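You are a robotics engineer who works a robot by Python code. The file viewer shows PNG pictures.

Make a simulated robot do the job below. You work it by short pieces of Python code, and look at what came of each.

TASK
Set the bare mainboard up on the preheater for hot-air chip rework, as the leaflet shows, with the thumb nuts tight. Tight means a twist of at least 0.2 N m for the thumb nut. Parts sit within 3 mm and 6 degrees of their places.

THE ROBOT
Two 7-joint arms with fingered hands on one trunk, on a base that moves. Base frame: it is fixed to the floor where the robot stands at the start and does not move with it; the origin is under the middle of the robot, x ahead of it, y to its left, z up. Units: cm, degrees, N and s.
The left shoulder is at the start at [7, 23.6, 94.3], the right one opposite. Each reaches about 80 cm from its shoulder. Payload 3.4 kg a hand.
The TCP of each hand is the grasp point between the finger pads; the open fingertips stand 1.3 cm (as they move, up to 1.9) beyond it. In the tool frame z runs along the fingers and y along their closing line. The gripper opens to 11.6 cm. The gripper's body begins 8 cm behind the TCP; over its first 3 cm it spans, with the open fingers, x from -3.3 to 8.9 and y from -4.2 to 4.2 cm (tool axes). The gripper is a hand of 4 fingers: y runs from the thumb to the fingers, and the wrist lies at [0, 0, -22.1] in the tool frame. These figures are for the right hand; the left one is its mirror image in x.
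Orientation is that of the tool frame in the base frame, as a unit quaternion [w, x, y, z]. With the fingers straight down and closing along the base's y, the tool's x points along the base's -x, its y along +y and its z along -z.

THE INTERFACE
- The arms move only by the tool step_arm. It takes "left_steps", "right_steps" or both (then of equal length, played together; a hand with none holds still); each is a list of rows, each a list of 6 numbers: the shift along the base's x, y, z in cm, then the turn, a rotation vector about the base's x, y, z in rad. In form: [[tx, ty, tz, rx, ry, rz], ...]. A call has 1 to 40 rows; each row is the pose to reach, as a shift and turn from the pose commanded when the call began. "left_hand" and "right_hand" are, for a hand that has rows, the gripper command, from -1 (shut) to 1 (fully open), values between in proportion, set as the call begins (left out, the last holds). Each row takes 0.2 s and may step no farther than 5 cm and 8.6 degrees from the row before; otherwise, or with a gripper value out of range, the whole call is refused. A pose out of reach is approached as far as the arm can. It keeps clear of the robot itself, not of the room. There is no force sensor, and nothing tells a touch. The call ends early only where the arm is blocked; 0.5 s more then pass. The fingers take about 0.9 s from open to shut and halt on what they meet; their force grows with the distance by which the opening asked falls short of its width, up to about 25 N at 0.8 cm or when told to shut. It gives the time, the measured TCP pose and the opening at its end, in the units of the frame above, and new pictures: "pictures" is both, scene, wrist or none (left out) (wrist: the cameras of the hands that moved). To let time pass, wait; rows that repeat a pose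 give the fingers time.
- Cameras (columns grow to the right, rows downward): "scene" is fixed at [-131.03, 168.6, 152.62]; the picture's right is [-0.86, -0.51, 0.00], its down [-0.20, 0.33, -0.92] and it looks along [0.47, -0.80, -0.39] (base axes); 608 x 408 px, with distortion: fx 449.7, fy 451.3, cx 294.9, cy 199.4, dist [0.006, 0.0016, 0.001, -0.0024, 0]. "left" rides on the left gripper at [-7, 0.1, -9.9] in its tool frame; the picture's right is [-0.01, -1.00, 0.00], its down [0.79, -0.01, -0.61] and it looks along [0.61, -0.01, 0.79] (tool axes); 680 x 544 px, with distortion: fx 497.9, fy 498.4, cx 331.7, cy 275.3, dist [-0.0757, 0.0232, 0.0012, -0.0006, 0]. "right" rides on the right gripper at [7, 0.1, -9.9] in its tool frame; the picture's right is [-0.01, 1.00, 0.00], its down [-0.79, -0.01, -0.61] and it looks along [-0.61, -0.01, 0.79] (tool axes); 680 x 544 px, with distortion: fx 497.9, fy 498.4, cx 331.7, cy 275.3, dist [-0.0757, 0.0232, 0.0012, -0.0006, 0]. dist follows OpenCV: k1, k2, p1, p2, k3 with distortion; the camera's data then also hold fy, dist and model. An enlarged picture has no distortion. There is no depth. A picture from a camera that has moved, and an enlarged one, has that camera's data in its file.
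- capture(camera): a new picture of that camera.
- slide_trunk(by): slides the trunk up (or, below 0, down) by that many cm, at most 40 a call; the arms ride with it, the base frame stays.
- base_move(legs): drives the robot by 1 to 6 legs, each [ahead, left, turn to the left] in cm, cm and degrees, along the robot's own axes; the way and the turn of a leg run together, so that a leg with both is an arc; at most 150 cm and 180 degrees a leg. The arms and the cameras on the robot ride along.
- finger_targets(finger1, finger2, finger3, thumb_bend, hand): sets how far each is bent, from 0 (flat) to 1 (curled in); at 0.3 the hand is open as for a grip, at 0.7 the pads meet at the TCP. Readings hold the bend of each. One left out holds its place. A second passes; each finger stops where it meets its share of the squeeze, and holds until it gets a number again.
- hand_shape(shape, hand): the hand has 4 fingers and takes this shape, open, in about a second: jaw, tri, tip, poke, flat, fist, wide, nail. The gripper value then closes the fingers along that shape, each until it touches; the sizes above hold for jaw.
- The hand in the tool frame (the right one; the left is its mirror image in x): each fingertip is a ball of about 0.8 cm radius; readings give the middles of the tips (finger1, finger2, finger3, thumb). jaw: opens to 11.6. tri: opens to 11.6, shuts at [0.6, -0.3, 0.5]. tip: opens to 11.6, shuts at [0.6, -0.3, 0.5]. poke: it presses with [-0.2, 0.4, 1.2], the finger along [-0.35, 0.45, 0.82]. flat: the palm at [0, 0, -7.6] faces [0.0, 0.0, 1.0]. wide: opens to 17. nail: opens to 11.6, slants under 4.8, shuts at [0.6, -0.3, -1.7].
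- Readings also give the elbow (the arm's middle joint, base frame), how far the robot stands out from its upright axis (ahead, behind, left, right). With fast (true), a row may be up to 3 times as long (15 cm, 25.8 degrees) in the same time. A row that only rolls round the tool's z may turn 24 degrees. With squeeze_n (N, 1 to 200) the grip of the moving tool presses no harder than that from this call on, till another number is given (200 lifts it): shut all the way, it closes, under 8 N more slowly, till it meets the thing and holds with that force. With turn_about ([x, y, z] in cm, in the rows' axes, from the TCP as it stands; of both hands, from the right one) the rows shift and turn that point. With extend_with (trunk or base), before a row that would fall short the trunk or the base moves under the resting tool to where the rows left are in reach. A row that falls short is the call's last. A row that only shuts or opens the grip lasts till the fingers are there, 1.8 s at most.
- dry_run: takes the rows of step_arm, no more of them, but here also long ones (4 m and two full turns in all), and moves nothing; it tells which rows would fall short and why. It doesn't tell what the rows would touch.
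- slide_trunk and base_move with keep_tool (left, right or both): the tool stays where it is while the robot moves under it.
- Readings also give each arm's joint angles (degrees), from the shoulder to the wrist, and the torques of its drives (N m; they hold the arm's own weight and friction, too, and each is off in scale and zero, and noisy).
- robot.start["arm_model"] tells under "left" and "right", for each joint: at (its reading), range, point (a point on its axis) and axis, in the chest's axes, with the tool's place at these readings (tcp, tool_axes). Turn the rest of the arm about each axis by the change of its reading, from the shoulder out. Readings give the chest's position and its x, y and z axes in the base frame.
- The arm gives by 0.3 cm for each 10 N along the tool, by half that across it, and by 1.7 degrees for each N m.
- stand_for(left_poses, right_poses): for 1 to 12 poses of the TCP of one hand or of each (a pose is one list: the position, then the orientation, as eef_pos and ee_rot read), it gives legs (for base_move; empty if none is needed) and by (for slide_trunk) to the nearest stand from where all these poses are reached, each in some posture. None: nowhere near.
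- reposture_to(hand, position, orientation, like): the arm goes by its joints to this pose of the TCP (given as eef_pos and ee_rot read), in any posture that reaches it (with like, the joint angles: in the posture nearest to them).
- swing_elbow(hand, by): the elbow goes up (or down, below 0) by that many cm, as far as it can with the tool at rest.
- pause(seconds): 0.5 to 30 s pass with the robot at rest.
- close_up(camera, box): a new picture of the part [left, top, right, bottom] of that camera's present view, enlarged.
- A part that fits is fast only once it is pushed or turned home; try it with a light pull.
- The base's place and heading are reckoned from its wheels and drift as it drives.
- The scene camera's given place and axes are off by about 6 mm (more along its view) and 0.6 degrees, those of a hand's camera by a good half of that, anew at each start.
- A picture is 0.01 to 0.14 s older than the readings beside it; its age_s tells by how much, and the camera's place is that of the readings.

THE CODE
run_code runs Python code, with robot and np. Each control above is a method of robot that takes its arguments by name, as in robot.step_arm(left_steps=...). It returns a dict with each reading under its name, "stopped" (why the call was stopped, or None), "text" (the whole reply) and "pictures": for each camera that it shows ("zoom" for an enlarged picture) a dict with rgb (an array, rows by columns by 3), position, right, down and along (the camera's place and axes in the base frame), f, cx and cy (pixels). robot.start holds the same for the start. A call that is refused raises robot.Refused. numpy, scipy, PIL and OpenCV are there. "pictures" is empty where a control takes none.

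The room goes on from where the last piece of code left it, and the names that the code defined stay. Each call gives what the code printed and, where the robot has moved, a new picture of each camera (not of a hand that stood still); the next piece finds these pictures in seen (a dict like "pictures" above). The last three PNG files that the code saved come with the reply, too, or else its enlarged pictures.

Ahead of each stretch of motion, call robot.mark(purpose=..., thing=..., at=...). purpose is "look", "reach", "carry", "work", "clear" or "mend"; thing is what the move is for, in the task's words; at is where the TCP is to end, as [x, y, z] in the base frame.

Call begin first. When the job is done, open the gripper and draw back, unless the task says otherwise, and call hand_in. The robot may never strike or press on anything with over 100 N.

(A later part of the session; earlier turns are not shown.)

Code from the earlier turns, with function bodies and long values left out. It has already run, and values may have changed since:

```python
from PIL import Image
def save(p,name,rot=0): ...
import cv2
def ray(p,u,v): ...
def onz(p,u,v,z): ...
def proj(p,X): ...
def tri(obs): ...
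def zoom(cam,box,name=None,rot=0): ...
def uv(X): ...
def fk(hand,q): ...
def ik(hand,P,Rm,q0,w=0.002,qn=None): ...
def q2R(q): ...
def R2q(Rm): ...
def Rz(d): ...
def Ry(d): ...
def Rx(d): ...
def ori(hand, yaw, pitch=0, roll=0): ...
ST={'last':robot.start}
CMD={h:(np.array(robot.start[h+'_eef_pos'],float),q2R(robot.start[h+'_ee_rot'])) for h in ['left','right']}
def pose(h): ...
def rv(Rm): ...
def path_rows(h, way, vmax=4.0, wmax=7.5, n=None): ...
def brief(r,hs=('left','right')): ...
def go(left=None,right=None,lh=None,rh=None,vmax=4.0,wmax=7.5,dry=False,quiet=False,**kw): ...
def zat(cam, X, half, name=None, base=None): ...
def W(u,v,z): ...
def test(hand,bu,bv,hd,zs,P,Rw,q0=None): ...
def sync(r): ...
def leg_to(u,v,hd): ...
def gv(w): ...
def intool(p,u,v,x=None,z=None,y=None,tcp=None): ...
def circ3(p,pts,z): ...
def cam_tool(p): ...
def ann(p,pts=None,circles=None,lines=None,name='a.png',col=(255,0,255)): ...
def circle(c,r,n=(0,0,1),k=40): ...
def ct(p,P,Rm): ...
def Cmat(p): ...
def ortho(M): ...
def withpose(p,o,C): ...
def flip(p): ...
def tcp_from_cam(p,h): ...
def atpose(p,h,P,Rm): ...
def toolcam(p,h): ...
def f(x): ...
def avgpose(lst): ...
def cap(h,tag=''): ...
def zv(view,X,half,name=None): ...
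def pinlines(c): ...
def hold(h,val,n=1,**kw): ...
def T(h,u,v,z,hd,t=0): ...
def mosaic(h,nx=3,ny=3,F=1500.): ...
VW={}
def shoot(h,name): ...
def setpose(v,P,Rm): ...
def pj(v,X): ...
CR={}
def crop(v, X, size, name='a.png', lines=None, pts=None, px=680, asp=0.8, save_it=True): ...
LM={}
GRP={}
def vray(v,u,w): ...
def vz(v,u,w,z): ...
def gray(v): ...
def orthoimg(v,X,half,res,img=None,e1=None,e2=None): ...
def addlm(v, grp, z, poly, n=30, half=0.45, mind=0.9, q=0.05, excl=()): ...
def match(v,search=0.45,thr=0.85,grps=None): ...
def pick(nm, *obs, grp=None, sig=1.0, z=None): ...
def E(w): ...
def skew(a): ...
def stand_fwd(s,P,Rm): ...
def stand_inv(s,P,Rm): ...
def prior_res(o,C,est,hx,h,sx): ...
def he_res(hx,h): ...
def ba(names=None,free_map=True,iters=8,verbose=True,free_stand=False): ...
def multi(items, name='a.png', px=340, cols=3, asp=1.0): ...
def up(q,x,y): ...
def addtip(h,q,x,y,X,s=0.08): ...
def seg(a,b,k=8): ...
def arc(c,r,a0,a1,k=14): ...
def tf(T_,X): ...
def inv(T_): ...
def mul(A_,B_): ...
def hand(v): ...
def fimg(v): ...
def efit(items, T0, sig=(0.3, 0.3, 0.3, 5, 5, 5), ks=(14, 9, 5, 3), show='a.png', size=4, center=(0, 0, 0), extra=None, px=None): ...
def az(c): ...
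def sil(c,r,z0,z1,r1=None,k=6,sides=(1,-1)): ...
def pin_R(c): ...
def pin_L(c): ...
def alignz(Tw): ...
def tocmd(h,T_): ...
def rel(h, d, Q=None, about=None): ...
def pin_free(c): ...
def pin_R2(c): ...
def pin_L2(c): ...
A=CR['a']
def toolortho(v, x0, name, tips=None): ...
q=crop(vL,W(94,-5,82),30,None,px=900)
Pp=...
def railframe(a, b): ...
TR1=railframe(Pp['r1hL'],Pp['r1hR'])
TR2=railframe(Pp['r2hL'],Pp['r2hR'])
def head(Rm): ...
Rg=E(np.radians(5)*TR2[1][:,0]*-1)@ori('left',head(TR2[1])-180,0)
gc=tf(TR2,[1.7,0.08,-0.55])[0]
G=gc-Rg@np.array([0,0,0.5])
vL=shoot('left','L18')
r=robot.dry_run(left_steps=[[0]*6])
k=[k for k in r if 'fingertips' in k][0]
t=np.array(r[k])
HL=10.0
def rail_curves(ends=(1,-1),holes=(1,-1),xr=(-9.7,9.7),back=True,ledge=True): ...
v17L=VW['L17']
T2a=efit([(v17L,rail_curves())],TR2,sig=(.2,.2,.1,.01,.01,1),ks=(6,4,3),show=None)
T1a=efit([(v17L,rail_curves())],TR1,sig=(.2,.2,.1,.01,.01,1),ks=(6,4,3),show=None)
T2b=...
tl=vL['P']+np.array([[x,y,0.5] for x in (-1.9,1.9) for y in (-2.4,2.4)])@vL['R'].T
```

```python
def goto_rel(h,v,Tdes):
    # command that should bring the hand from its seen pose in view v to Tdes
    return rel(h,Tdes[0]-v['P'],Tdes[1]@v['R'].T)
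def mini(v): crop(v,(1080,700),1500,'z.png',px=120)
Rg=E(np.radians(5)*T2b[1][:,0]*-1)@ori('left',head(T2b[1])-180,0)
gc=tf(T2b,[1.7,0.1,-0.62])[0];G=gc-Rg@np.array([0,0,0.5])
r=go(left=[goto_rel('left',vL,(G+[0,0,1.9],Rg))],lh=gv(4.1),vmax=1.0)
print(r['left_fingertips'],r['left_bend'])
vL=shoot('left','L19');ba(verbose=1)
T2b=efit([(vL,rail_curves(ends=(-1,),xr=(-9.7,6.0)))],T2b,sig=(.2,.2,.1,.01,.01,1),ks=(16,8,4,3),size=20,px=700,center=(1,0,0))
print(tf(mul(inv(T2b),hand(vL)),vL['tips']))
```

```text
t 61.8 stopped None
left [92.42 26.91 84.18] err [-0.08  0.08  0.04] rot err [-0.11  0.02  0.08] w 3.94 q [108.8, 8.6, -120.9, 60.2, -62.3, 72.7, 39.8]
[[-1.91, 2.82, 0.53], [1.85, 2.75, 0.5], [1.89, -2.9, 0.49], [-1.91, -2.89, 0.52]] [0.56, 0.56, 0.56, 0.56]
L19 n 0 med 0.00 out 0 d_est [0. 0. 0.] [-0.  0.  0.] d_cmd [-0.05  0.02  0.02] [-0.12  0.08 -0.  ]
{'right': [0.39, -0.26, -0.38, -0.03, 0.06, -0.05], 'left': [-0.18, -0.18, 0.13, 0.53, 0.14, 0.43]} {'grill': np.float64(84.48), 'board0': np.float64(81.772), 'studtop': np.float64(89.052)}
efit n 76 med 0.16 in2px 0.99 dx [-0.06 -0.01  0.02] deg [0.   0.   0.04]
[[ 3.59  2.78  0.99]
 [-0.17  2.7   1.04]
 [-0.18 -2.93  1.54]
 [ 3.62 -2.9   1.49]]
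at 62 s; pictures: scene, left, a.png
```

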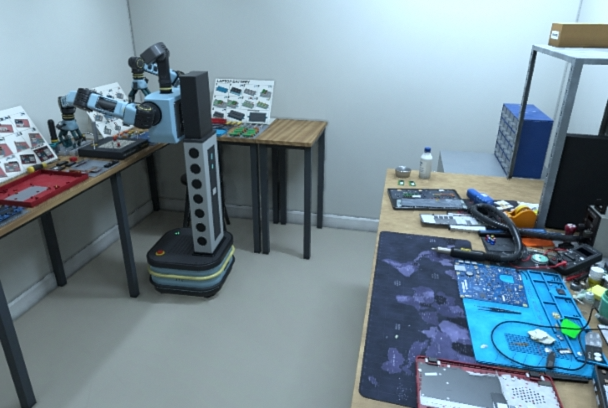

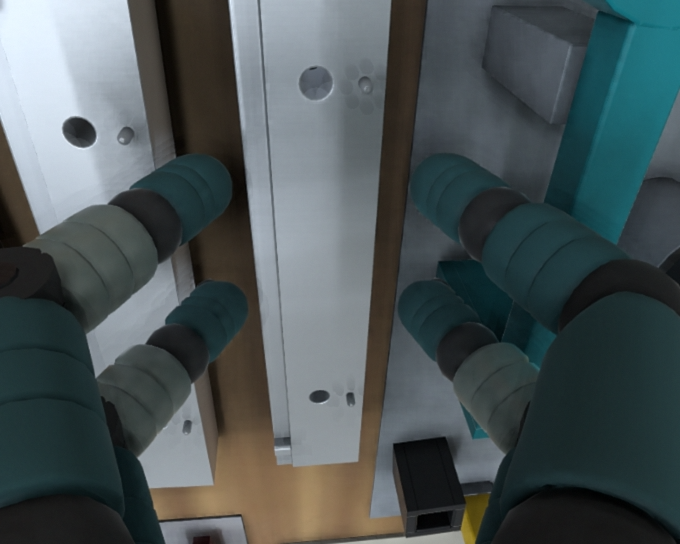

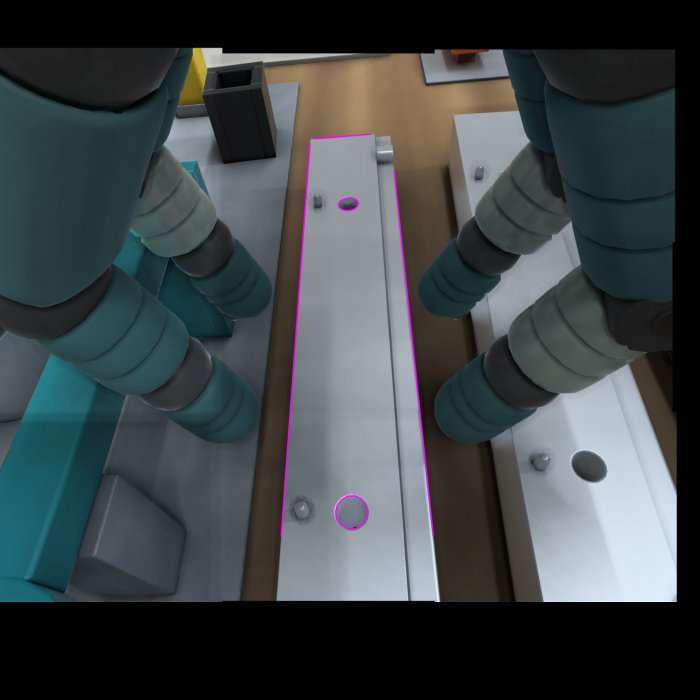

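```python
Rg=E(np.radians(5)*T2b[1][:,0]*-1)@ori('left',head(T2b[1])-180,0)
gc=tf(T2b,[1.7,0.12,-0.65])[0];G=gc-Rg@np.array([0,0,0.5])
r=go(left=[goto_rel('left',vL,(G+[0,0,1.6],Rg)),goto_rel('left',vL,(G,Rg))],lh=gv(3.72),vmax=0.45)
print(r['left_fingertips'],r['left_bend'])
if abs(r['left_eef_pos'][2]-CMD['left'][0][2])<0.25:
    r=hold('left',-1,n=3,squeeze_n=200)
vL=shoot('left','L20');ba(verbose=1)
T2b=efit([(vL,rail_curves(ends=(-1,),xr=(4.9,6.5))[2:]+[seg([-9.7,-1.6,0],[-2.5,-1.6,0],14),seg([-7.5,1.8,-.16],[-2.5,1.8,-.16],10),seg([4.9,-1.6,0],[7,-1.6,0],8),seg([4.9,1.8,-.16],[7,1.8,-.16],8)])],T2b,sig=(.2,.2,.1,.01,.01,1),ks=(16,8,4,3),size=20,px=700,center=(1,0,0))
print(tf(mul(inv(T2b),hand(vL)),vL['tips']))
```

```text
t 63.7 stopped None
left [92.28 26.81 82.29] err [-0.08  0.02  0.07] rot err [-0.19 -0.01 -0.36] w 3.73 q [107.2, 8.6, -121.6, 60.9, -63.5, 70.8, 40.0]
[[-1.88, 2.5, 0.49], [1.9, 2.59, 0.39], [1.89, -2.59, 0.45], [-1.92, -2.73, 0.43]] [0.58, 0.58, 0.57, 0.57]
t 65.1 None w 3.06 [[-1.88, 2.24, 0.38], [1.89, 2.15, 0.38], [1.93, -2.22, 0.39], [-1.9, -2.09, 0.39]] [0.6, 0.6, 0.61, 0.59]
L20 n 0 med 0.00 out 0 d_est [0. 0. 0.] [-0.  0.  0.] d_cmd [-0.13  0.09  0.06] [-0.22 -0.05 -0.32]
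{'right': [0.39, -0.26, -0.38, -0.03, 0.06, -0.05], 'left': [-0.18, -0.18, 0.13, 0.53, 0.14, 0.43]} {'grill': np.float64(84.48), 'board0': np.float64(81.772), 'studtop': np.float64(89.052)}
efit n 70 med 0.48 in2px 0.89 dx [-0.14 -0.    0.09] deg [-0.   -0.   -0.11]
[[ 3.63  2.28 -0.78]
 [-0.14  2.21 -0.76]
 [-0.19 -2.15 -0.38]
 [ 3.64 -2.03 -0.4 ]]
at 65 s; pictures: scene, left, a.png
```

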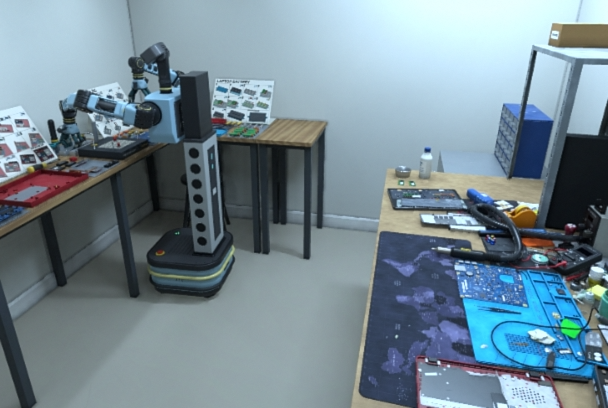

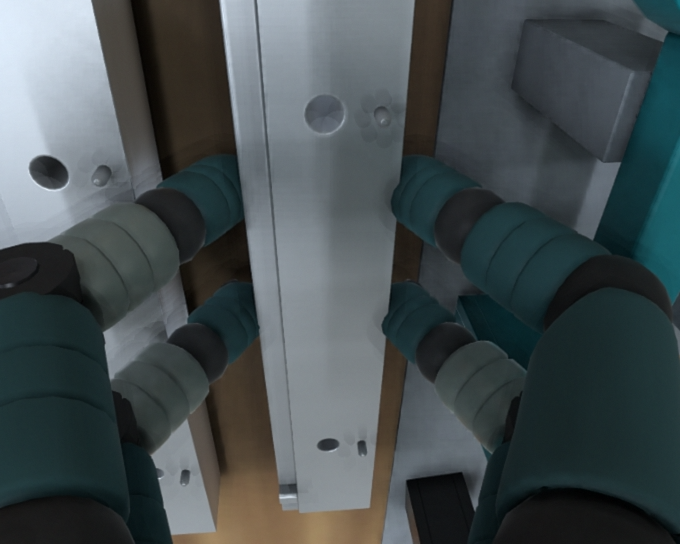

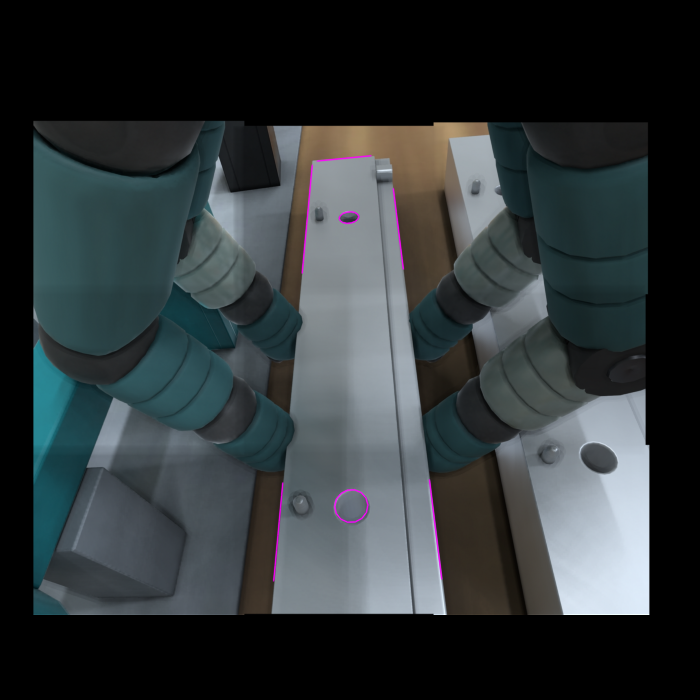

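```python
def rail_held(off=1.7):
    a=off+3.2;b=off-4.2
    return rail_curves(ends=(-1,))[2:]+[seg([-9.7,-1.6,0],[b,-1.6,0],14),seg([-7.5,1.8,-.16],[b,1.8,-.16],10),seg([a,-1.6,0],[off+5.3,-1.6,0],8),seg([a,1.8,-.16],[min(7.5,off+5.3),1.8,-.16],8)]
Tg=efit([(vL,rail_held())],T2b,sig=(.2,.2,.2,3,3,1),ks=(8,4,3),show=None);print(Rz(-18)@Tg[1][:,2])
Tr=mul(inv(hand(vL)),Tg)
robot.mark(purpose='carry',thing='rail onto the left studs',at=W(70.3,3.9,86.8).round(1).tolist())
r=go(left=[rel('left',[0,0,1.5]),rel('left',W(-0.7,0.3,9.5))],vmax=2.0)
print(r['left_fingertips'])
vL=shoot('left','L21');print(match(vL));ba(verbose=1)
Tw=efit([(vL,rail_held())],mul(hand(vL),Tr),sig=(.3,.3,.3,3,3,1),ks=(25,14,8,4,3),size=20,px=600,center=(1,0,0));print(uv(Tw[0]),Rz(-18)@Tw[1][:,2])
Tr=mul(inv(hand(vL)),Tw)
```

```text
efit n 71 med 0.13 in2px 0.94 dx [-0.02  0.02  0.01] deg [ 0.32 -1.21  0.06]
[-0.02  0.    1.  ]
t 66.6 stopped None
left [91.37 26.75 91.76] err [-0.23 -0.11  0.04] rot err [-0.01 -0.15 -0.19] w 3.06 q [115.9, 10.5, -117.2, 61.3, -60.5, 80.5, 39.2]
[[-1.88, 2.24, 0.38], [1.89, 2.15, 0.38], [1.93, -2.22, 0.39], [-1.9, -2.09, 0.39]]
0
L21 n 0 med 0.00 out 0 d_est [0. 0. 0.] [-0.  0.  0.] d_cmd [-0.24  0.01  0.01] [-0.06 -0.14 -0.31]
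{'right': [0.39, -0.26, -0.38, -0.03, 0.06, -0.05], 'left': [-0.18, -0.18, 0.13, 0.53, 0.14, 0.43]} {'grill': np.float64(84.48), 'board0': np.float64(81.772), 'studtop': np.float64(89.052)}
efit n 74 med 0.41 in2px 0.93 dx [ 0.   -0.01 -0.04] deg [0.25 0.37 0.07]
[95.24 -4.42 91.89] [-0.02 -0.01  1.  ]
at 67 s; pictures: scene, left, a.png
```

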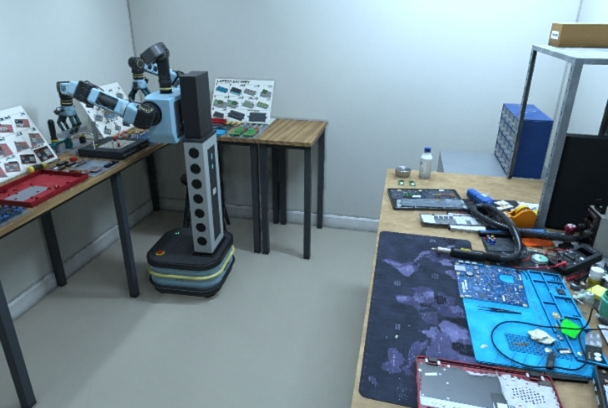

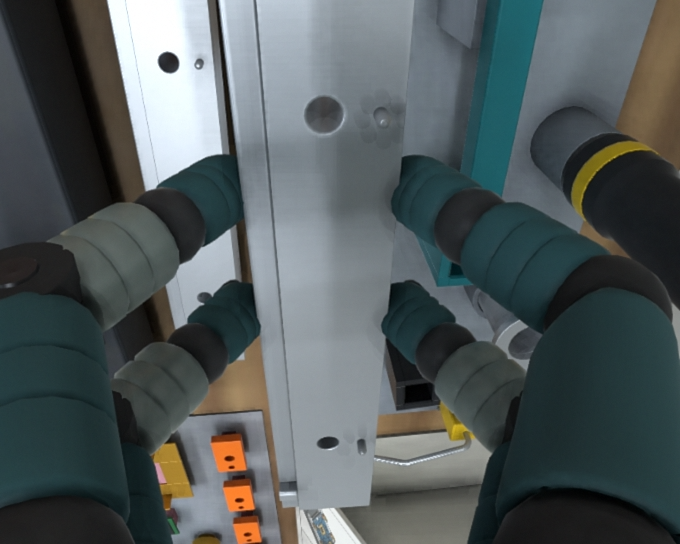

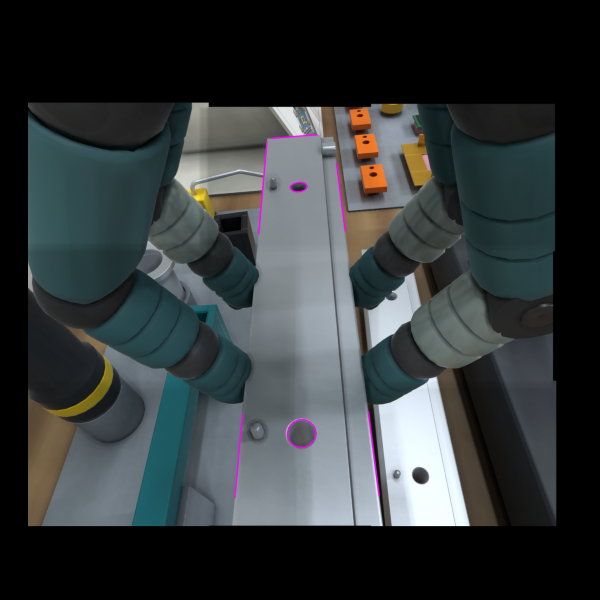

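```python
TH=2.42
def railtarget(a,b):
    T_=railframe(LM[a]['X'].copy(),LM[b]['X'].copy());T_[0][2]=GRP['grill']-0.01+TH;return T_
TLt=railtarget('studFL','studBL');print(head(TLt[1])-18,uv(TLt[0]))
def H_for(Tobj,Tin): return mul(Tobj,inv(Tin))
def railway(u,v,z,hd,Tin): return H_for((W(u,v,z),Rz(18+hd)),Tin)
up_=89.05+0.8+TH-TLt[0][2]
Hh=H_for((TLt[0]+[0,0,up_],TLt[1]),Tr)
wl=[railway(91,0,94,108,Tr),railway(83,3.5,94.5,145,Tr),railway(75,4,94,174,Tr),Hh]
r=robot.dry_run(left_steps=path_rows('left',wl,3,6));print(r['text'][:200])
if 'every row' in r['text']:
    r=go(left=wl,vmax=3,wmax=6)
    vL=shoot('left','L22');vR=shoot('right','R22');print(match(vL),match(vR));ba(verbose=2)
    Tw=efit([(vL,rail_held())],mul(hand(vL),Tr),sig=(.3,.3,.3,3,3,1),ks=(14,8,4,3),size=20,px=600,center=(1,0,0))
    def box(x0,x1,y0,y1,z0,z1):
        c=[np.array([[x0,y0,z],[x1,y0,z],[x1,y1,z],[x0,y1,z],[x0,y0,z]]) for z in (z0,z1)]
        return c+[np.array([[x,y,z0],[x,y,z1]]) for x in (x0,x1) for y in (y0,y1)]
    crop(vR,Tw[0]-[0,0,2],24,'b.png',lines=[tf(Tw,c) for c in box(-10,10,-1.6,1.8,-TH,-0.16)],px=1000,asp=0.45)
    def rail_err(Tw,a,b):
        for s,k in ((1,a),(-1,b)): print(k,'hole bottom - stud top',uv(tf(Tw,[s*5.5,0,-TH])[0]-LM[k]['X']))
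        print('up',Rz(-18)@Tw[1][:,2])
    rail_err(Tw,'studFL','studBL')
```

```text
-181.0194469955063 [71.95  3.87 86.89]
every row is in reach
left fingertips at the last pose, as now bent (base frame): [[64.3, 22.8, 91.5], [67.9, 23.9, 91.5], [66.6, 28.1, 91.9], [63.0, 26.9, 91.8]]
t 70.4 stopped None
left [65.37 25.36 92.22] err [-0.22  0.02  0.12] rot err [-0.05  0.19 -0.32] w 3.06 q [148.0, 40.9, -127.4, 130.0, -55.4, 74.9, 154.3]
6 30
L22 n 6 med 0.24 out 0 d_est [-0.05  0.03  0.02] [0.01 0.01 0.01] d_cmd [-0.19  0.05  0.08] [-0.07  0.19 -0.31]
R22 n 30 med 0.12 out 0 d_est [-0.   -0.03 -0.  ] [0.04 0.03 0.06] d_cmd [ 0.06 -0.15  0.02] [ 0.12 -0.12  0.06]
{'right': [0.39, -0.26, -0.36, -0.03, 0.04, -0.06], 'left': [-0.19, -0.2, 0.13, 0.53, 0.13, 0.44]} {'grill': np.float64(84.474), 'board0': np.float64(81.765), 'studtop': np.float64(89.045)}
efit n 71 med 0.21 in2px 0.94 dx [-0.01  0.01 -0.01] deg [0.97 0.47 0.07]
studFL hole bottom - stud top [-0.22  0.18  0.91]
studBL hole bottom - stud top [-0.2   0.13  0.84]
up [ 0.01 -0.02  1.  ]
at 70 s; pictures: scene, left, a.png, b.png
```

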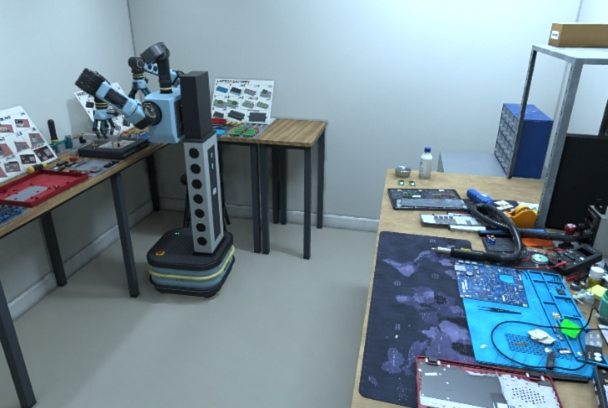

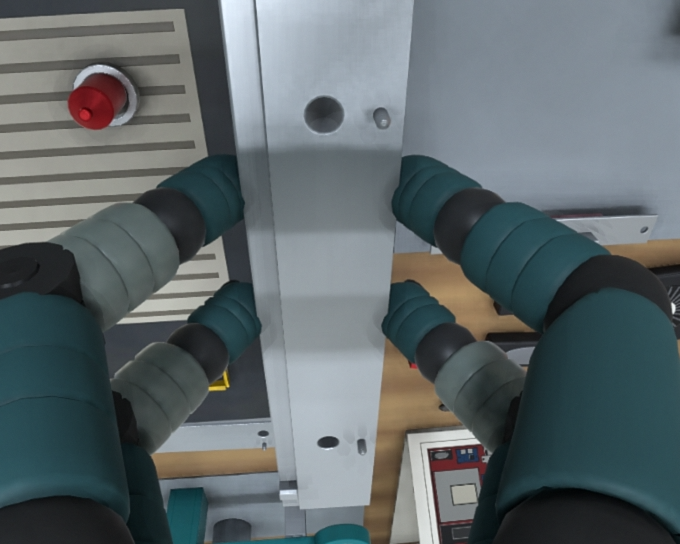

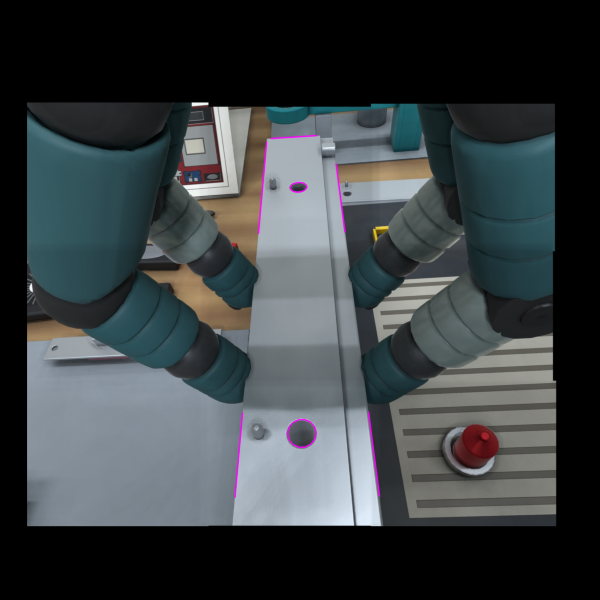

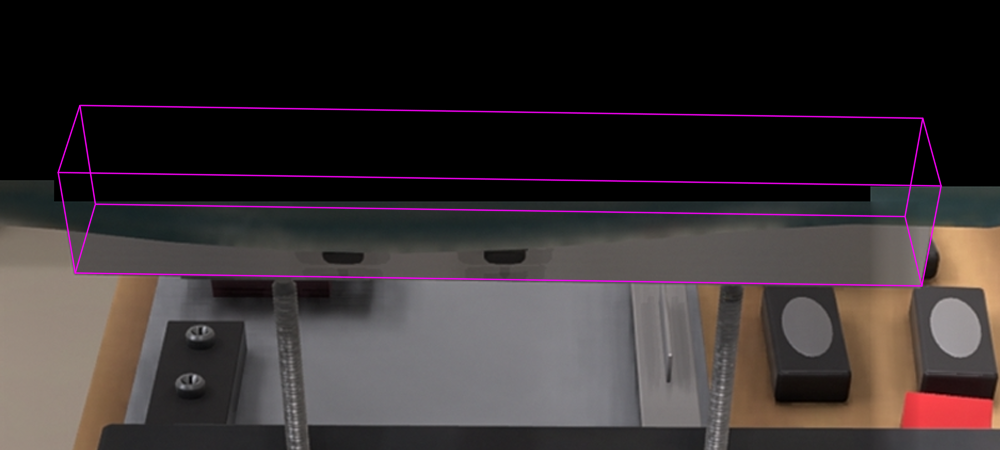

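```python
def rail_side(zt=-1.6): return [seg([-9.6,1.8,-TH],[9.6,1.8,-TH],24)]+[seg([s*10,1.8,-TH+0.1],[s*10,1.8,zt],5) for s in (1,-1)]
Tw=efit([(vL,rail_held()),(vR,rail_side(-1.8))],Tw,sig=(.3,.3,.3,3,3,1),ks=(4,3),show=None);rail_err(Tw,'studFL','studBL')
def fix(h,Tw,Tdes):
    # command that moves the held thing from its seen pose to Tdes
    return rel(h,Tdes[0]-Tw[0],Tdes[1]@Tw[1].T,Tw[0])
Tr=mul(inv(hand(vL)),Tw)
zin=89.045+TH-TLt[0][2]
r=go(left=[fix('left',Tw,(TLt[0]+[0,0,zin+0.35],TLt[1]))])
vL=shoot('left','L23');print(match(vL));ba(verbose=1)
vR=shoot('right','R23');print(match(vR));ba(['R23'],free_map=False)
Tw=efit([(vL,rail_held()),(vR,rail_side(-1.5))],mul(hand(vL),Tr),sig=(.1,.1,.1,1,1,.5),ks=(6,4,3),size=22,px=500);rail_err(Tw,'studFL','studBL')
```

```text
efit n 103 med 0.54 in2px 0.93 dx [-0.   -0.01 -0.  ] deg [ 0.95  0.27 -0.01]
studFL hole bottom - stud top [-0.22  0.21  0.9 ]
studBL hole bottom - stud top [-0.2   0.17  0.84]
up [ 0.01 -0.04  1.  ]
t 71.2 stopped None
left [65.72 25.26 91.66] err [-0.08 -0.02  0.08] rot err [-0.01  0.02 -0.13] w 3.06 q [147.5, 42.3, -127.9, 130.7, -56.4, 73.0, 154.5]
5
L23 n 5 med 0.14 out 0 d_est [-0.02  0.05 -0.02] [ 0.02  0.01 -0.03] d_cmd [-0.16 -0.03  0.1 ] [-0.01  0.   -0.14]
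{'right': [0.39, -0.27, -0.36, -0.03, 0.04, -0.05], 'left': [-0.18, -0.21, 0.13, 0.53, 0.13, 0.45]} {'grill': np.float64(84.474), 'board0': np.float64(81.767), 'studtop': np.float64(89.045)}
30
R23 n 30 med 0.13 out 0 d_est [ 0.01 -0.02 -0.01] [0.03 0.02 0.06] d_cmd [ 0.06 -0.14  0.02] [ 0.12 -0.14  0.07]
efit n 105 med 0.40 in2px 0.92 dx [-0.    0.01 -0.  ] deg [0.37 0.14 0.01]
studFL hole bottom - stud top [-0.01 -0.06  0.37]
studBL hole bottom - stud top [ 0.01 -0.03  0.39]
up [-0.   -0.01  1.  ]
at 71 s; pictures: scene, left, a.png
```

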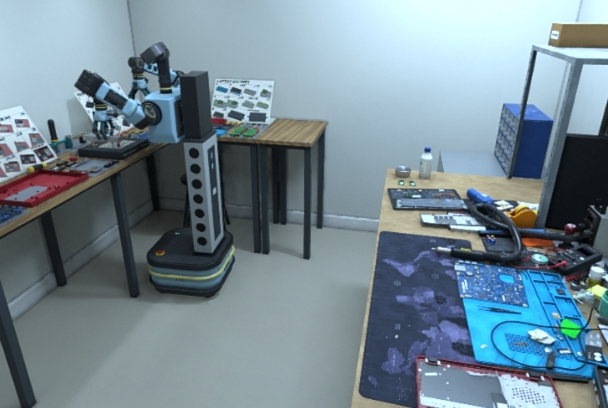

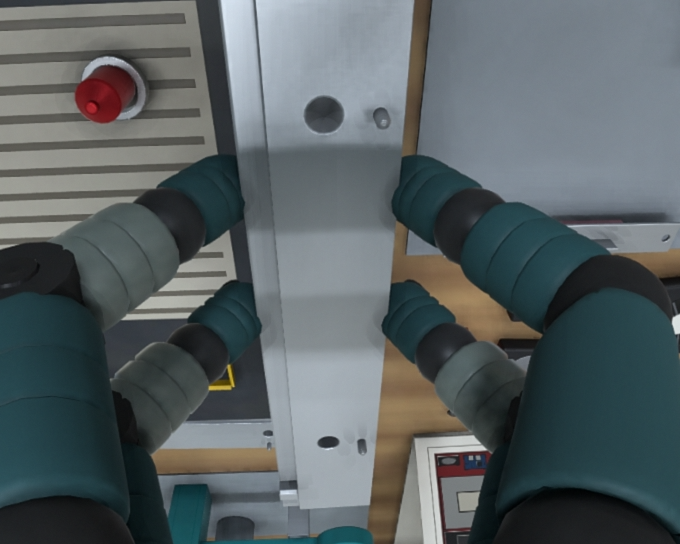

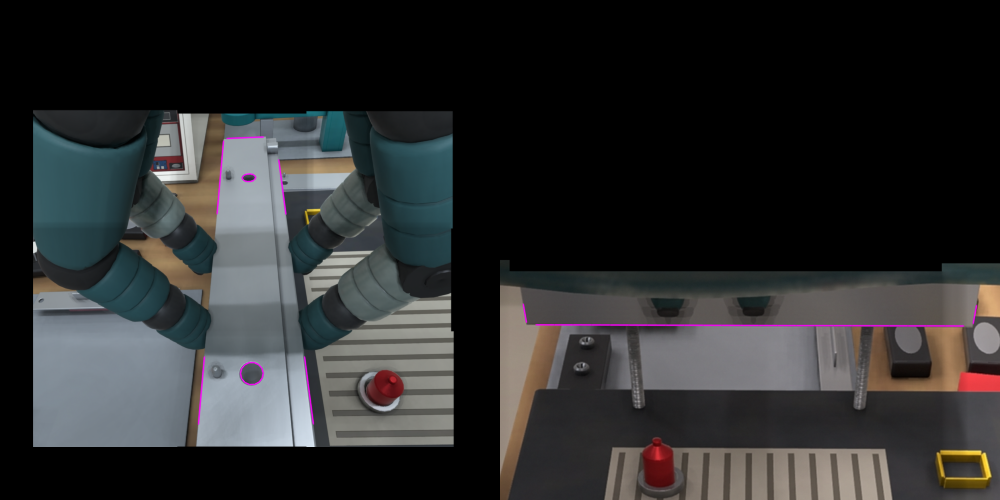

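```python
Tr=mul(inv(hand(vL)),Tw)
base=fix('left',Tw,(TLt[0],TLt[1]))
r=go(left=[(base[0]+[0,0,zin+0.1],base[1]),(base[0]+[0,0,zin-0.8],base[1])],vmax=0.3)
vL=shoot('left','L24');print(match(vL));ba(verbose=1)
Tw=efit([(vL,rail_held())],mul(hand(vL),Tr),sig=(.3,.3,.3,3,3,1),ks=(14,8,4,3),size=20,px=400,center=(1,0,0));rail_err(Tw,'studFL','studBL')
ok=all(tf(Tw,[s*5.5,0,-TH])[0][2]-89.045<-0.55 for s in (1,-1))
if ok:
    r=go(left=[(base[0]+[0,0,0.6],base[1]),(base[0]+[0,0,0.3],base[1]),(base[0]+[0,0,-0.02],base[1])],vmax=0.7)
    vL=shoot('left','L25');print(match(vL));ba(verbose=1)
    Tw=efit([(vL,rail_held())],mul(hand(vL),Tr),sig=(.3,.3,.3,3,3,1),ks=(14,8,4,3),size=20,px=400,center=(1,0,0));rail_err(Tw,'studFL','studBL');print(uv(Tw[0]-TLt[0]))
```

```text
t 72.4 stopped None
left [65.61 25.54 90.61] err [-0.15  0.2   0.2 ] rot err [ 0.01 -0.3  -0.07] w 3.06 q [146.5, 43.0, -129.2, 131.8, -58.4, 71.2, 154.9]
4
L24 n 4 med 0.16 out 0 d_est [-0.01 -0.11  0.  ] [-0.04  0.01 -0.03] d_cmd [-0.17  0.1   0.13] [-0.06 -0.24 -0.02]
{'right': [0.39, -0.26, -0.36, -0.04, 0.03, -0.06], 'left': [-0.2, -0.2, 0.12, 0.53, 0.13, 0.45]} {'grill': np.float64(84.476), 'board0': np.float64(81.767), 'studtop': np.float64(89.047)}
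efit n 71 med 0.20 in2px 0.96 dx [-0.01 -0.01  0.01] deg [-1.02 -0.23 -0.  ]
studFL hole bottom - stud top [-0.01  0.05 -0.77]
studBL hole bottom - stud top [ 0.01  0.07 -0.75]
up [-0.    0.02  1.  ]
t 73.9 stopped None
left [65.72 25.33 86.73] err [-0.04 -0.01  0.12] rot err [ 0.2  -0.05  0.05] w 3.06 q [142.3, 41.0, -132.2, 133.4, -64.1, 65.9, 157.8]
1
L25 n 1 med 0.07 out 0 d_est [-0.05  0.02 -0.03] [ 0.01  0.   -0.01] d_cmd [-0.14  0.04  0.13] [ 0.14 -0.03 -0.06]
{'right': [0.39, -0.26, -0.36, -0.04, 0.03, -0.06], 'left': [-0.2, -0.21, 0.13, 0.53, 0.13, 0.46]} {'grill': np.float64(84.477), 'board0': np.float64(81.77), 'studtop': np.float64(89.048)}
efit n 72 med 0.26 in2px 0.86 dx [-0.01 -0.    0.02] deg [-0.39 -0.13  0.06]
studFL hole bottom - stud top [-0.01  0.03 -4.56]
studBL hole bottom - stud top [ 0.01  0.06 -4.54]
up [-0.  0.  1.]
[0.02 0.06 0.03]
at 74 s; pictures: scene, left, a.png
```

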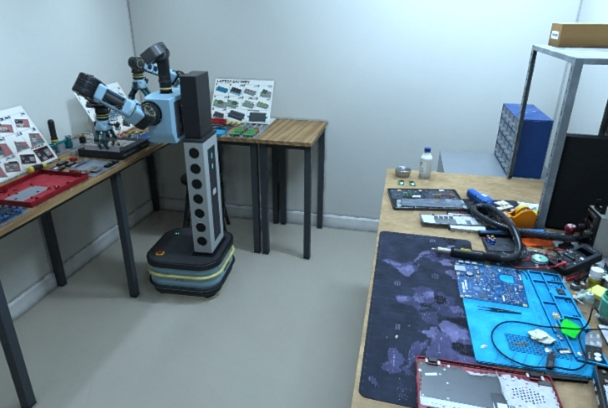

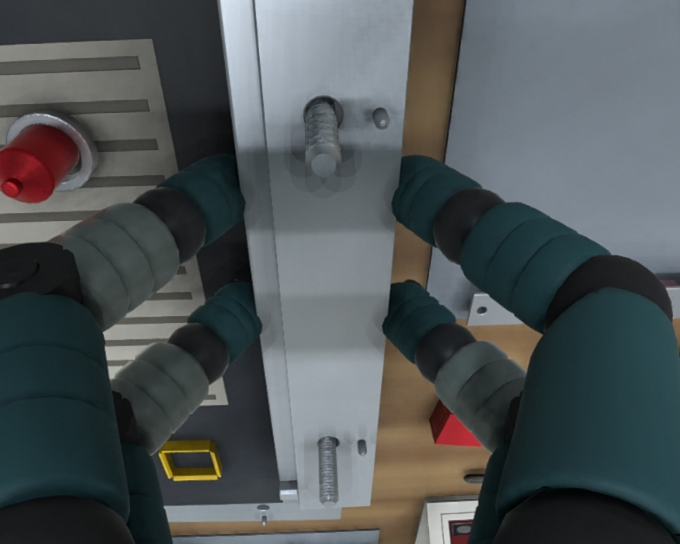

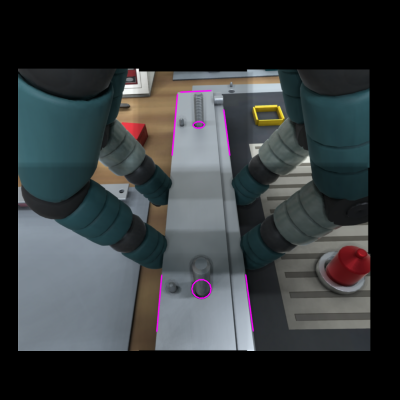

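```python
robot.mark(purpose='clear',thing='left rail',at=(CMD['left'][0]+[0,0,6]).round(1).tolist())
r=hold('left',gv(4.8),n=2)
r=go(left=[rel('left',[0,0,5])],vmax=2.5,quiet=True)
Rg=ori('left',head(T1a[1])-180,0)
gc=tf(T1a,[1.7,1.8+0.8+0.25-4.85,-0.8])[0];G=gc-Rg@np.array([0,0,0.5]);print(uv(G))
robot.mark(purpose='reach',thing='front rail',at=G.round(1).tolist())
wl=[(W(76,5,96),ori('left',18-20,0)),(W(87,4.5,96),ori('left',18-65,0)),(G+[0,0,11]+W(0,2,0),Rg),(G+[0,0,3.2],Rg)]
r=go(left=wl,lh=gv(8.1),vmax=3)
vL=shoot('left','L26');print(match(vL),vL['tips']);ba(verbose=1)
T1b=efit([(vL,rail_curves(ends=(-1,),xr=(-9.7,6.0)))],T1a,sig=(.3,.3,.1,.01,.01,2),ks=(25,16,8,4,3),size=24,px=600,center=(1,-1,0))
print(uv(T1b[0]),head(T1b[1])-18,tf(mul(inv(T1b),hand(vL)),vL['tips']))
```

```text
t 75.1 None w 4.84 [[-1.92, 3.18, 0.39], [1.86, 3.3, 0.45], [1.86, -3.23, 0.34], [-1.83, -3.19, 0.49]] [0.53, 0.53, 0.54, 0.53]
[92.46 -4.07 82.05]
t 79.6 stopped None
left [89.08 24.69 85.07] err [-0.11 -0.01 -0.18] rot err [-0.16 -0.02  0.05] w 8.01 q [108.4, 11.7, -114.8, 66.7, -64.8, 78.8, 42.1]
0 [[-1.95  4.8   0.48]
 [ 1.92  4.8   0.52]
 [ 1.92 -4.81  0.52]
 [-1.8  -4.78  0.48]]
L26 n 0 med 0.00 out 0 d_est [0. 0. 0.] [0. 0. 0.] d_cmd [-0.09  0.04 -0.2 ] [-0.17 -0.05 -0.04]
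{'right': [0.39, -0.26, -0.36, -0.04, 0.03, -0.06], 'left': [-0.2, -0.21, 0.13, 0.53, 0.13, 0.46]} {'grill': np.float64(84.477), 'board0': np.float64(81.77), 'studtop': np.float64(89.048)}
efit n 79 med 0.49 in2px 0.97 dx [-0.08  0.13 -0.  ] deg [-0.   -0.    0.53]
[90.33 -5.51 82.35] 87.3422017349957 [[ 3.6   2.79  2.22]
 [-0.27  2.83  2.19]
 [-0.37 -6.78  2.19]
 [ 3.35 -6.79  2.22]]
at 80 s; pictures: scene, left, a.png
```

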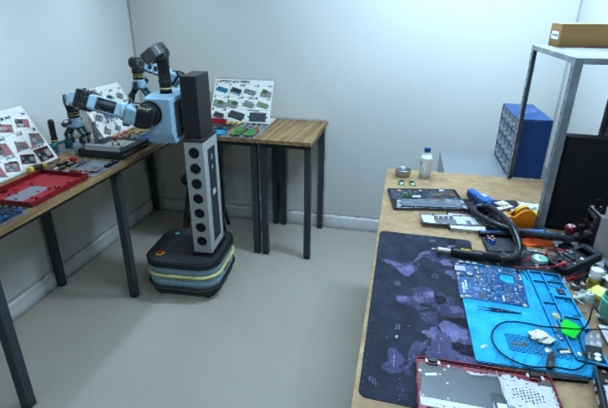

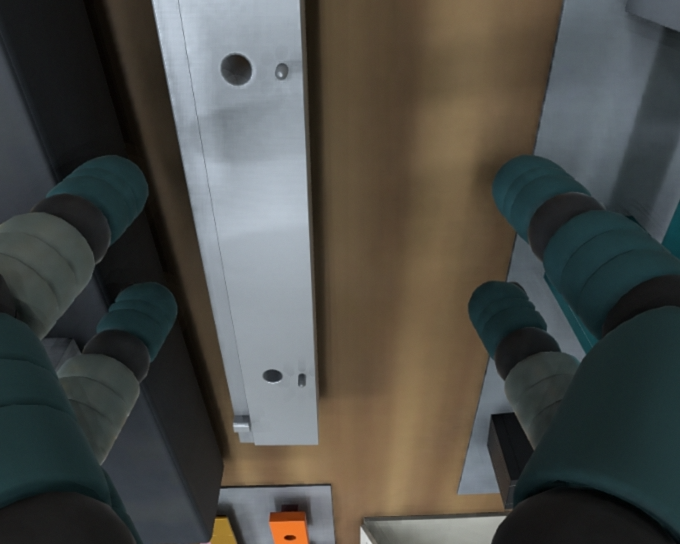

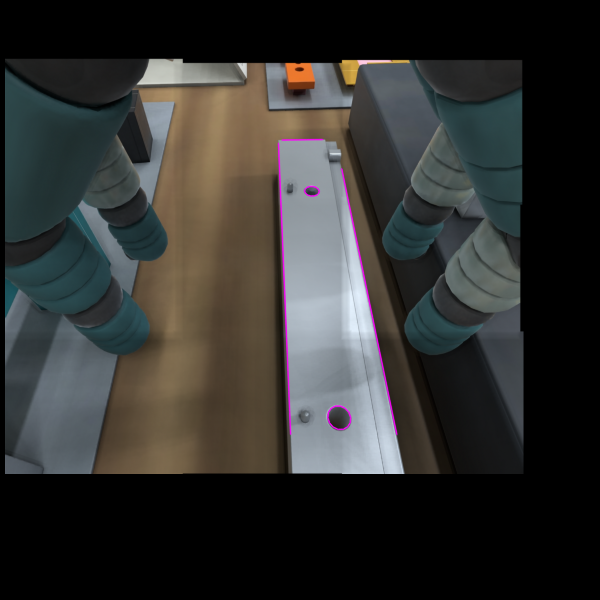

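```python
r=go(left=[rel('left',W(0.05,0,-3.05))],vmax=0.7)
if abs(r['left_eef_pos'][2]-CMD['left'][0][2])<0.3:
    r=hold('left',gv(5.8),n=2);r=hold('left',gv(3.6),n=2);r=hold('left',-1,n=2)
vL=shoot('left','L27');ba(verbose=1)
T0=(tf(hand(vL),[-0.0,0,0])[0],Rz(head(vL['R'])+180));T0=(T0[0]-T0[1]@[1.7,0.1,0],T0[1]);T0[0][2]=82.36
Tg=efit([(vL,rail_held())],T0,sig=(.3,.3,.15,2,2,2),ks=(30,16,8,4,3),size=20,px=500,center=(1,0,0));print(uv(Tg[0]),Rz(-18)@Tg[1][:,2])
Tr=mul(inv(hand(vL)),Tg);print(tf(inv(Tr),vL['tips']))
```

```text
t 81.2 stopped None
left [89.17 24.75 82.19] err [-0.07  0.03 -0.01] rot err [-0.27  0.21  0.14] w 8.02 q [105.6, 11.6, -115.9, 66.8, -66.3, 76.0, 42.4]
t 82.7 None w 5.94 [[-1.91, 3.72, 0.52], [1.85, 3.8, 0.51], [1.89, -3.78, 0.41], [-1.76, -3.69, 0.42]] [0.49, 0.49, 0.49, 0.5]
t 84.2 None w 3.44 [[-1.85, 2.14, 0.39], [1.89, 2.42, 0.34], [1.85, -2.32, 0.34], [-1.79, -2.49, 0.39]] [0.6, 0.59, 0.6, 0.58]
t 84.9 None w 3.26 [[-1.91, 2.05, 0.32], [1.88, 2.35, 0.42], [1.86, -2.02, 0.45], [-1.78, -2.22, 0.4]] [0.62, 0.6, 0.61, 0.58]
L27 n 0 med 0.00 out 0 d_est [0. 0. 0.] [0. 0. 0.] d_cmd [-0.11  0.06 -0.09] [-0.2  -0.04 -0.18]
{'right': [0.39, -0.26, -0.36, -0.04, 0.03, -0.06], 'left': [-0.2, -0.21, 0.13, 0.53, 0.13, 0.46]} {'grill': np.float64(84.477), 'board0': np.float64(81.77), 'studtop': np.float64(89.048)}
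efit n 20 med 0.30 in2px 0.80 dx [ 0.05 -0.13 -0.24] deg [-0.94 -1.92 -0.06]
[92.43 -5.81 82.12] [-0.03  0.03  1.  ]
[[ 3.75  2.18 -0.19]
 [-0.04  2.47 -0.36]
 [-0.01 -1.89 -0.51]
 [ 3.63 -2.09 -0.39]]
at 85 s; pictures: scene, left, a.png
```

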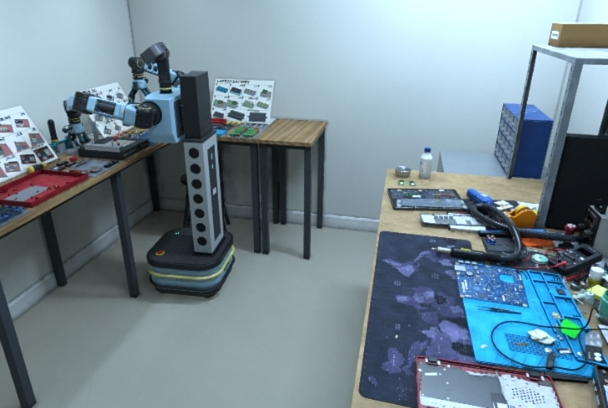

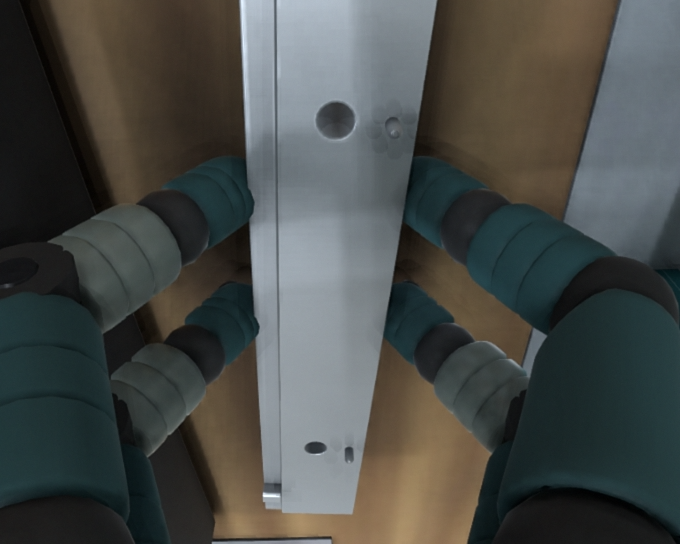

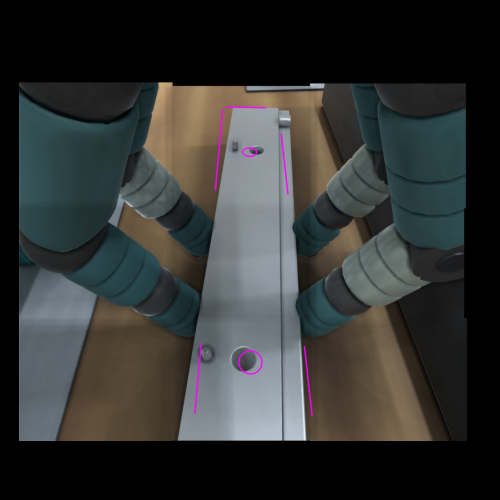

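```python
T0=railframe(vz(*up(CR['a'],244,359),82.36),vz(*up(CR['a'],256,150),82.36))
Tg=efit([(vL,rail_held())],T0,sig=(.3,.3,.15,2,2,2),ks=(10,6,4,3),show=None);print(uv(Tg[0]),head(Tg[1])-18,Rz(-18)@Tg[1][:,2])
Tr=mul(inv(hand(vL)),Tg);print(tf(inv(Tr),vL['tips']))
TRt=railtarget('studBR','studFR');print(head(TRt[1])-18,uv(TRt[0]))
Hh=H_for((TRt[0]+[0,0,zin+0.9],TRt[1]),Tr)
robot.mark(purpose='carry',thing='rail onto the right studs',at=(Hh[0]-[0,0,zin+0.9]).round(1).tolist())
wl=[rel('left',W(0.1,0,2)),rel('left',W(0.3,-1,11)),railway(91,-11,98.5,65,Tr),railway(83,-17,98,28,Tr),railway(74,-18.5,95,3,Tr),Hh]
r=robot.dry_run(left_steps=path_rows('left',wl,3,6));print(r['text'][:200])
if 'every row' in r['text']:
    r=go(left=wl,vmax=3,wmax=6)
    vL=shoot('left','L28');vR=shoot('right','R28');print(match(vL),match(vR));ba(verbose=2)
    Tw=efit([(vL,rail_held())],mul(hand(vL),Tr),sig=(.3,.3,.3,3,3,2),ks=(25,14,8,4,3),size=20,px=500,center=(1,0,0))
    crop(vR,Tw[0]-[0,0,2],24,'b.png',lines=[tf(Tw,c) for c in box(-10,10,-1.6,1.8,-TH,0)],px=1000,asp=0.45)
    rail_err(Tw,'studBR','studFR')
```

```text
efit n 74 med 0.12 in2px 0.97 dx [0.   0.01 0.03] deg [ 0.05  0.02 -0.2 ]
[92.35 -5.76 82.39] 83.55123222955875 [ 0. -0.  1.]
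[[ 3.58  2.28 -0.61]
 [-0.22  2.37 -0.69]
 [ 0.03 -1.99 -0.72]
 [ 3.68 -1.99 -0.69]]
-0.9020310037586938 [ 71.63 -18.51  86.89]
every row is in reach
left fingertips at the last pose, as now bent (base frame): [[76.4, 7.9, 91.8], [72.8, 6.7, 91.7], [74.3, 2.6, 91.7], [77.9, 3.7, 91.7]]
t 89.2 stopped None
left [75.65  5.26 92.06] err [ 0.14  0.08 -0.02] rot err [ 0.05 -0.01 -0.04] w 3.26 q [116.3, 4.2, -96.5, 95.1, -63.9, 83.9, -3.2]
8 15
L28 n 8 med 0.36 out 0 d_est [-0.09 -0.03  0.08] [-0.01  0.05 -0.1 ] d_cmd [0.   0.06 0.04] [ 0.08  0.07 -0.18]
R28 n 15 med 0.15 out 0 d_est [-0.05 -0.01 -0.02] [0.02 0.02 0.04] d_cmd [ 0.12 -0.2   0.01] [ 0.16 -0.13  0.05]
{'right': [0.37, -0.27, -0.33, -0.03, 0.02, -0.09], 'left': [-0.17, -0.21, 0.14, 0.54, 0.13, 0.45]} {'grill': np.float64(84.466), 'board0': np.float64(81.756), 'studtop': np.float64(89.034)}
efit n 73 med 0.31 in2px 0.93 dx [-0.04 -0.02 -0.06] deg [-0.02 -0.7   0.46]
studBR hole bottom - stud top [-0.03  0.07  0.94]
studFR hole bottom - stud top [-0.03  0.02  0.82]
up [-0.01  0.    1.  ]
at 89 s; pictures: scene, left, a.png, b.png
```

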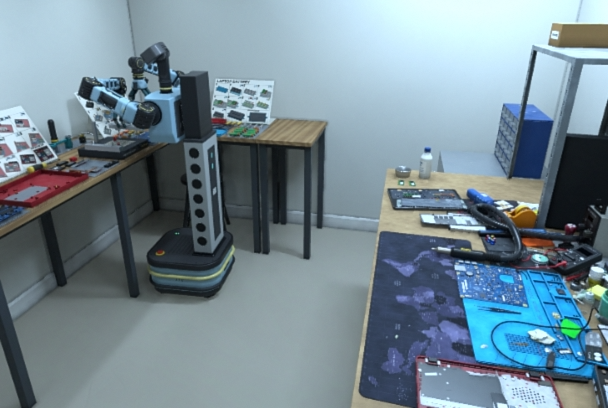

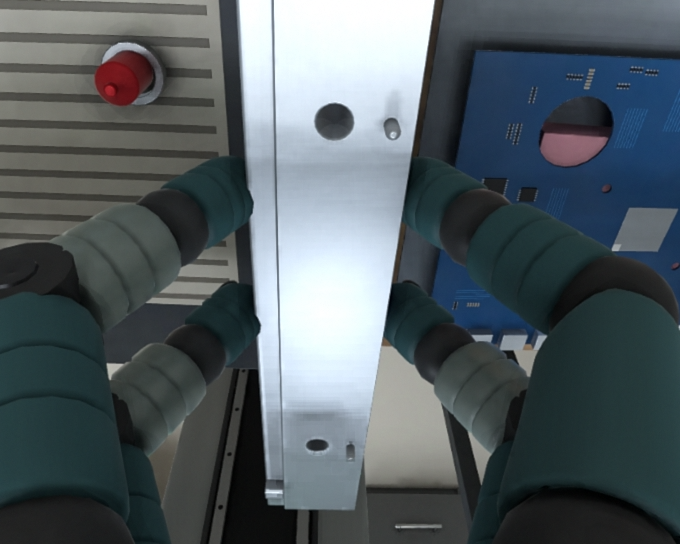

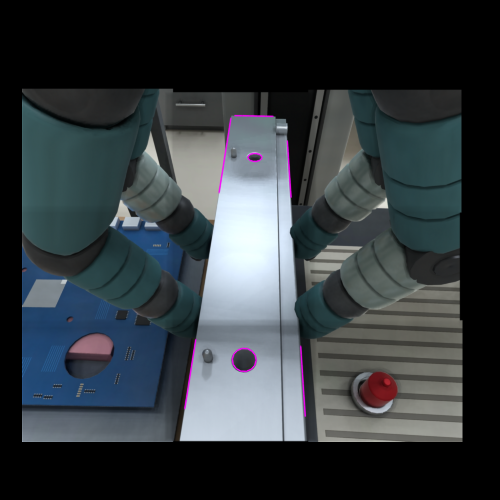

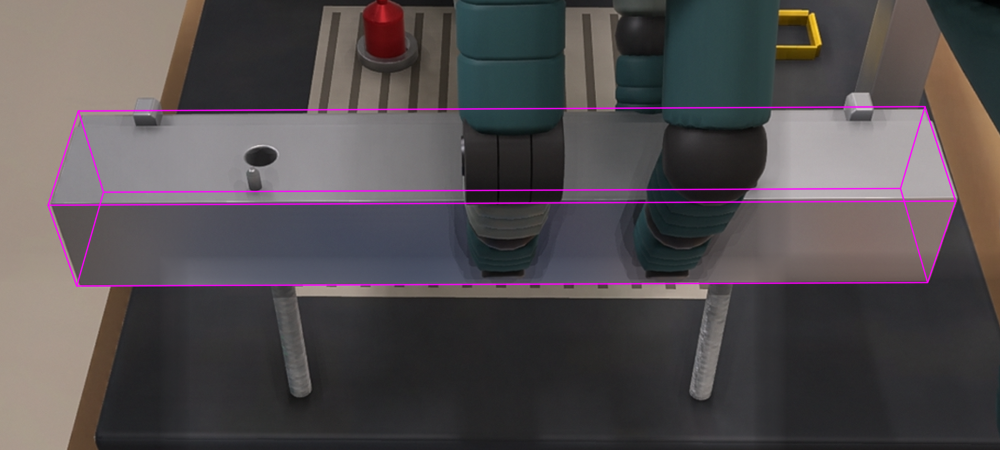

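```python
side2=[seg([-9.6,-1.6,-TH],[9.6,-1.6,-TH],24),circle([-5.5,0,0],0.37,k=14)]+[seg([s*10,-1.6,-TH+0.1],[s*10,-1.6,-0.2],6) for s in (1,-1)]+[seg([s*10,-1.4,0],[s*10,1.0,0],6) for s in (1,-1)]
Tw=efit([(vL,rail_held()),(vR,side2)],Tw,sig=(.3,.3,.3,3,3,1),ks=(6,4,3),show=None);rail_err(Tw,'studBR','studFR')
TRt=railtarget('studBR','studFR');zin=GRP['studtop']+TH-TRt[0][2]
Tr=mul(inv(hand(vL)),Tw)
base=fix('left',Tw,(TRt[0],TRt[1]))
r=go(left=[(base[0]+[0,0,zin+0.3],base[1]),(base[0]+[0,0,zin-0.8],base[1])],vmax=0.3)
vL=shoot('left','L29');print(match(vL));ba(verbose=1)
Tw=efit([(vL,rail_held())],mul(hand(vL),Tr),sig=(.3,.3,.3,3,3,1),ks=(14,8,4,3),size=20,px=400,center=(1,0,0));rail_err(Tw,'studBR','studFR')
ok=all(tf(Tw,[s*5.5,0,-TH])[0][2]-89.045<-0.5 for s in (1,-1))
if ok:
    r=go(left=[(base[0]+[0,0,0.6],base[1]),(base[0]+[0,0,0.3],base[1]),(base[0]+[0,0,-0.02],base[1])],vmax=0.7)
    vL=shoot('left','L30');print(match(vL));ba(verbose=1)
    Tw=efit([(vL,rail_held())],mul(hand(vL),Tr),sig=(.3,.3,.3,3,3,1),ks=(14,8,4,3),size=20,px=400,center=(1,0,0));rail_err(Tw,'studBR','studFR');print(uv(Tw[0]-TRt[0]))
```

```text
efit n 135 med 0.54 in2px 0.95 dx [0.03 0.01 0.02] deg [-0.52 -0.21  0.01]
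studBR hole bottom - stud top [0.01 0.05 0.97]
studFR hole bottom - stud top [-0.    0.    0.84]
up [-0.01  0.01  1.  ]
t 90.7 stopped None
left [75.38  5.22 90.41] err [-0.17  0.09  0.05] rot err [-0.32 -0.02  0.23] w 3.26 q [114.7, 3.7, -98.0, 95.3, -65.0, 82.6, -3.0]
7
L29 n 7 med 0.31 out 1 d_est [ 0.08 -0.02 -0.07] [ 0.01 -0.03 -0.14] d_cmd [-0.07  0.11  0.05] [-0.27 -0.03  0.08]
{'right': [0.37, -0.27, -0.34, -0.04, 0.03, -0.08], 'left': [-0.19, -0.22, 0.14, 0.52, 0.13, 0.48]} {'grill': np.float64(84.473), 'board0': np.float64(81.765), 'studtop': np.float64(89.042)}
efit n 73 med 0.28 in2px 0.95 dx [-0.02 -0.02 -0.02] deg [ 0.43  0.13 -0.08]
studBR hole bottom - stud top [-0.06  0.06 -0.81]
studFR hole bottom - stud top [-0.06  0.03 -0.81]
up [ 0. -0.  1.]
t 92.3 stopped None
left [75.37  5.11 86.61] err [-0.18 -0.02  0.05] rot err [-0.09  0.02 -0.36] w 3.26 q [112.3, 2.7, -101.9, 96.7, -67.8, 78.1, -2.5]
4
L30 n 4 med 0.28 out 0 d_est [ 0.03 -0.04  0.04] [-0.01  0.03 -0.  ] d_cmd [-0.09  0.01  0.11] [-0.07  0.03 -0.41]
{'right': [0.37, -0.27, -0.33, -0.04, 0.02, -0.08], 'left': [-0.19, -0.23, 0.13, 0.51, 0.13, 0.49]} {'grill': np.float64(84.471), 'board0': np.float64(81.763), 'studtop': np.float64(89.041)}
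efit n 72 med 0.25 in2px 0.94 dx [ 0.02 -0.01  0.01] deg [-0.93 -0.2   0.05]
studBR hole bottom - stud top [-0.07 -0.1  -4.53]
studFR hole bottom - stud top [-0.08 -0.07 -4.51]
up [0.   0.02 1.  ]
[-0.09 -0.03  0.07]
at 92 s; pictures: scene, left, a.png
```

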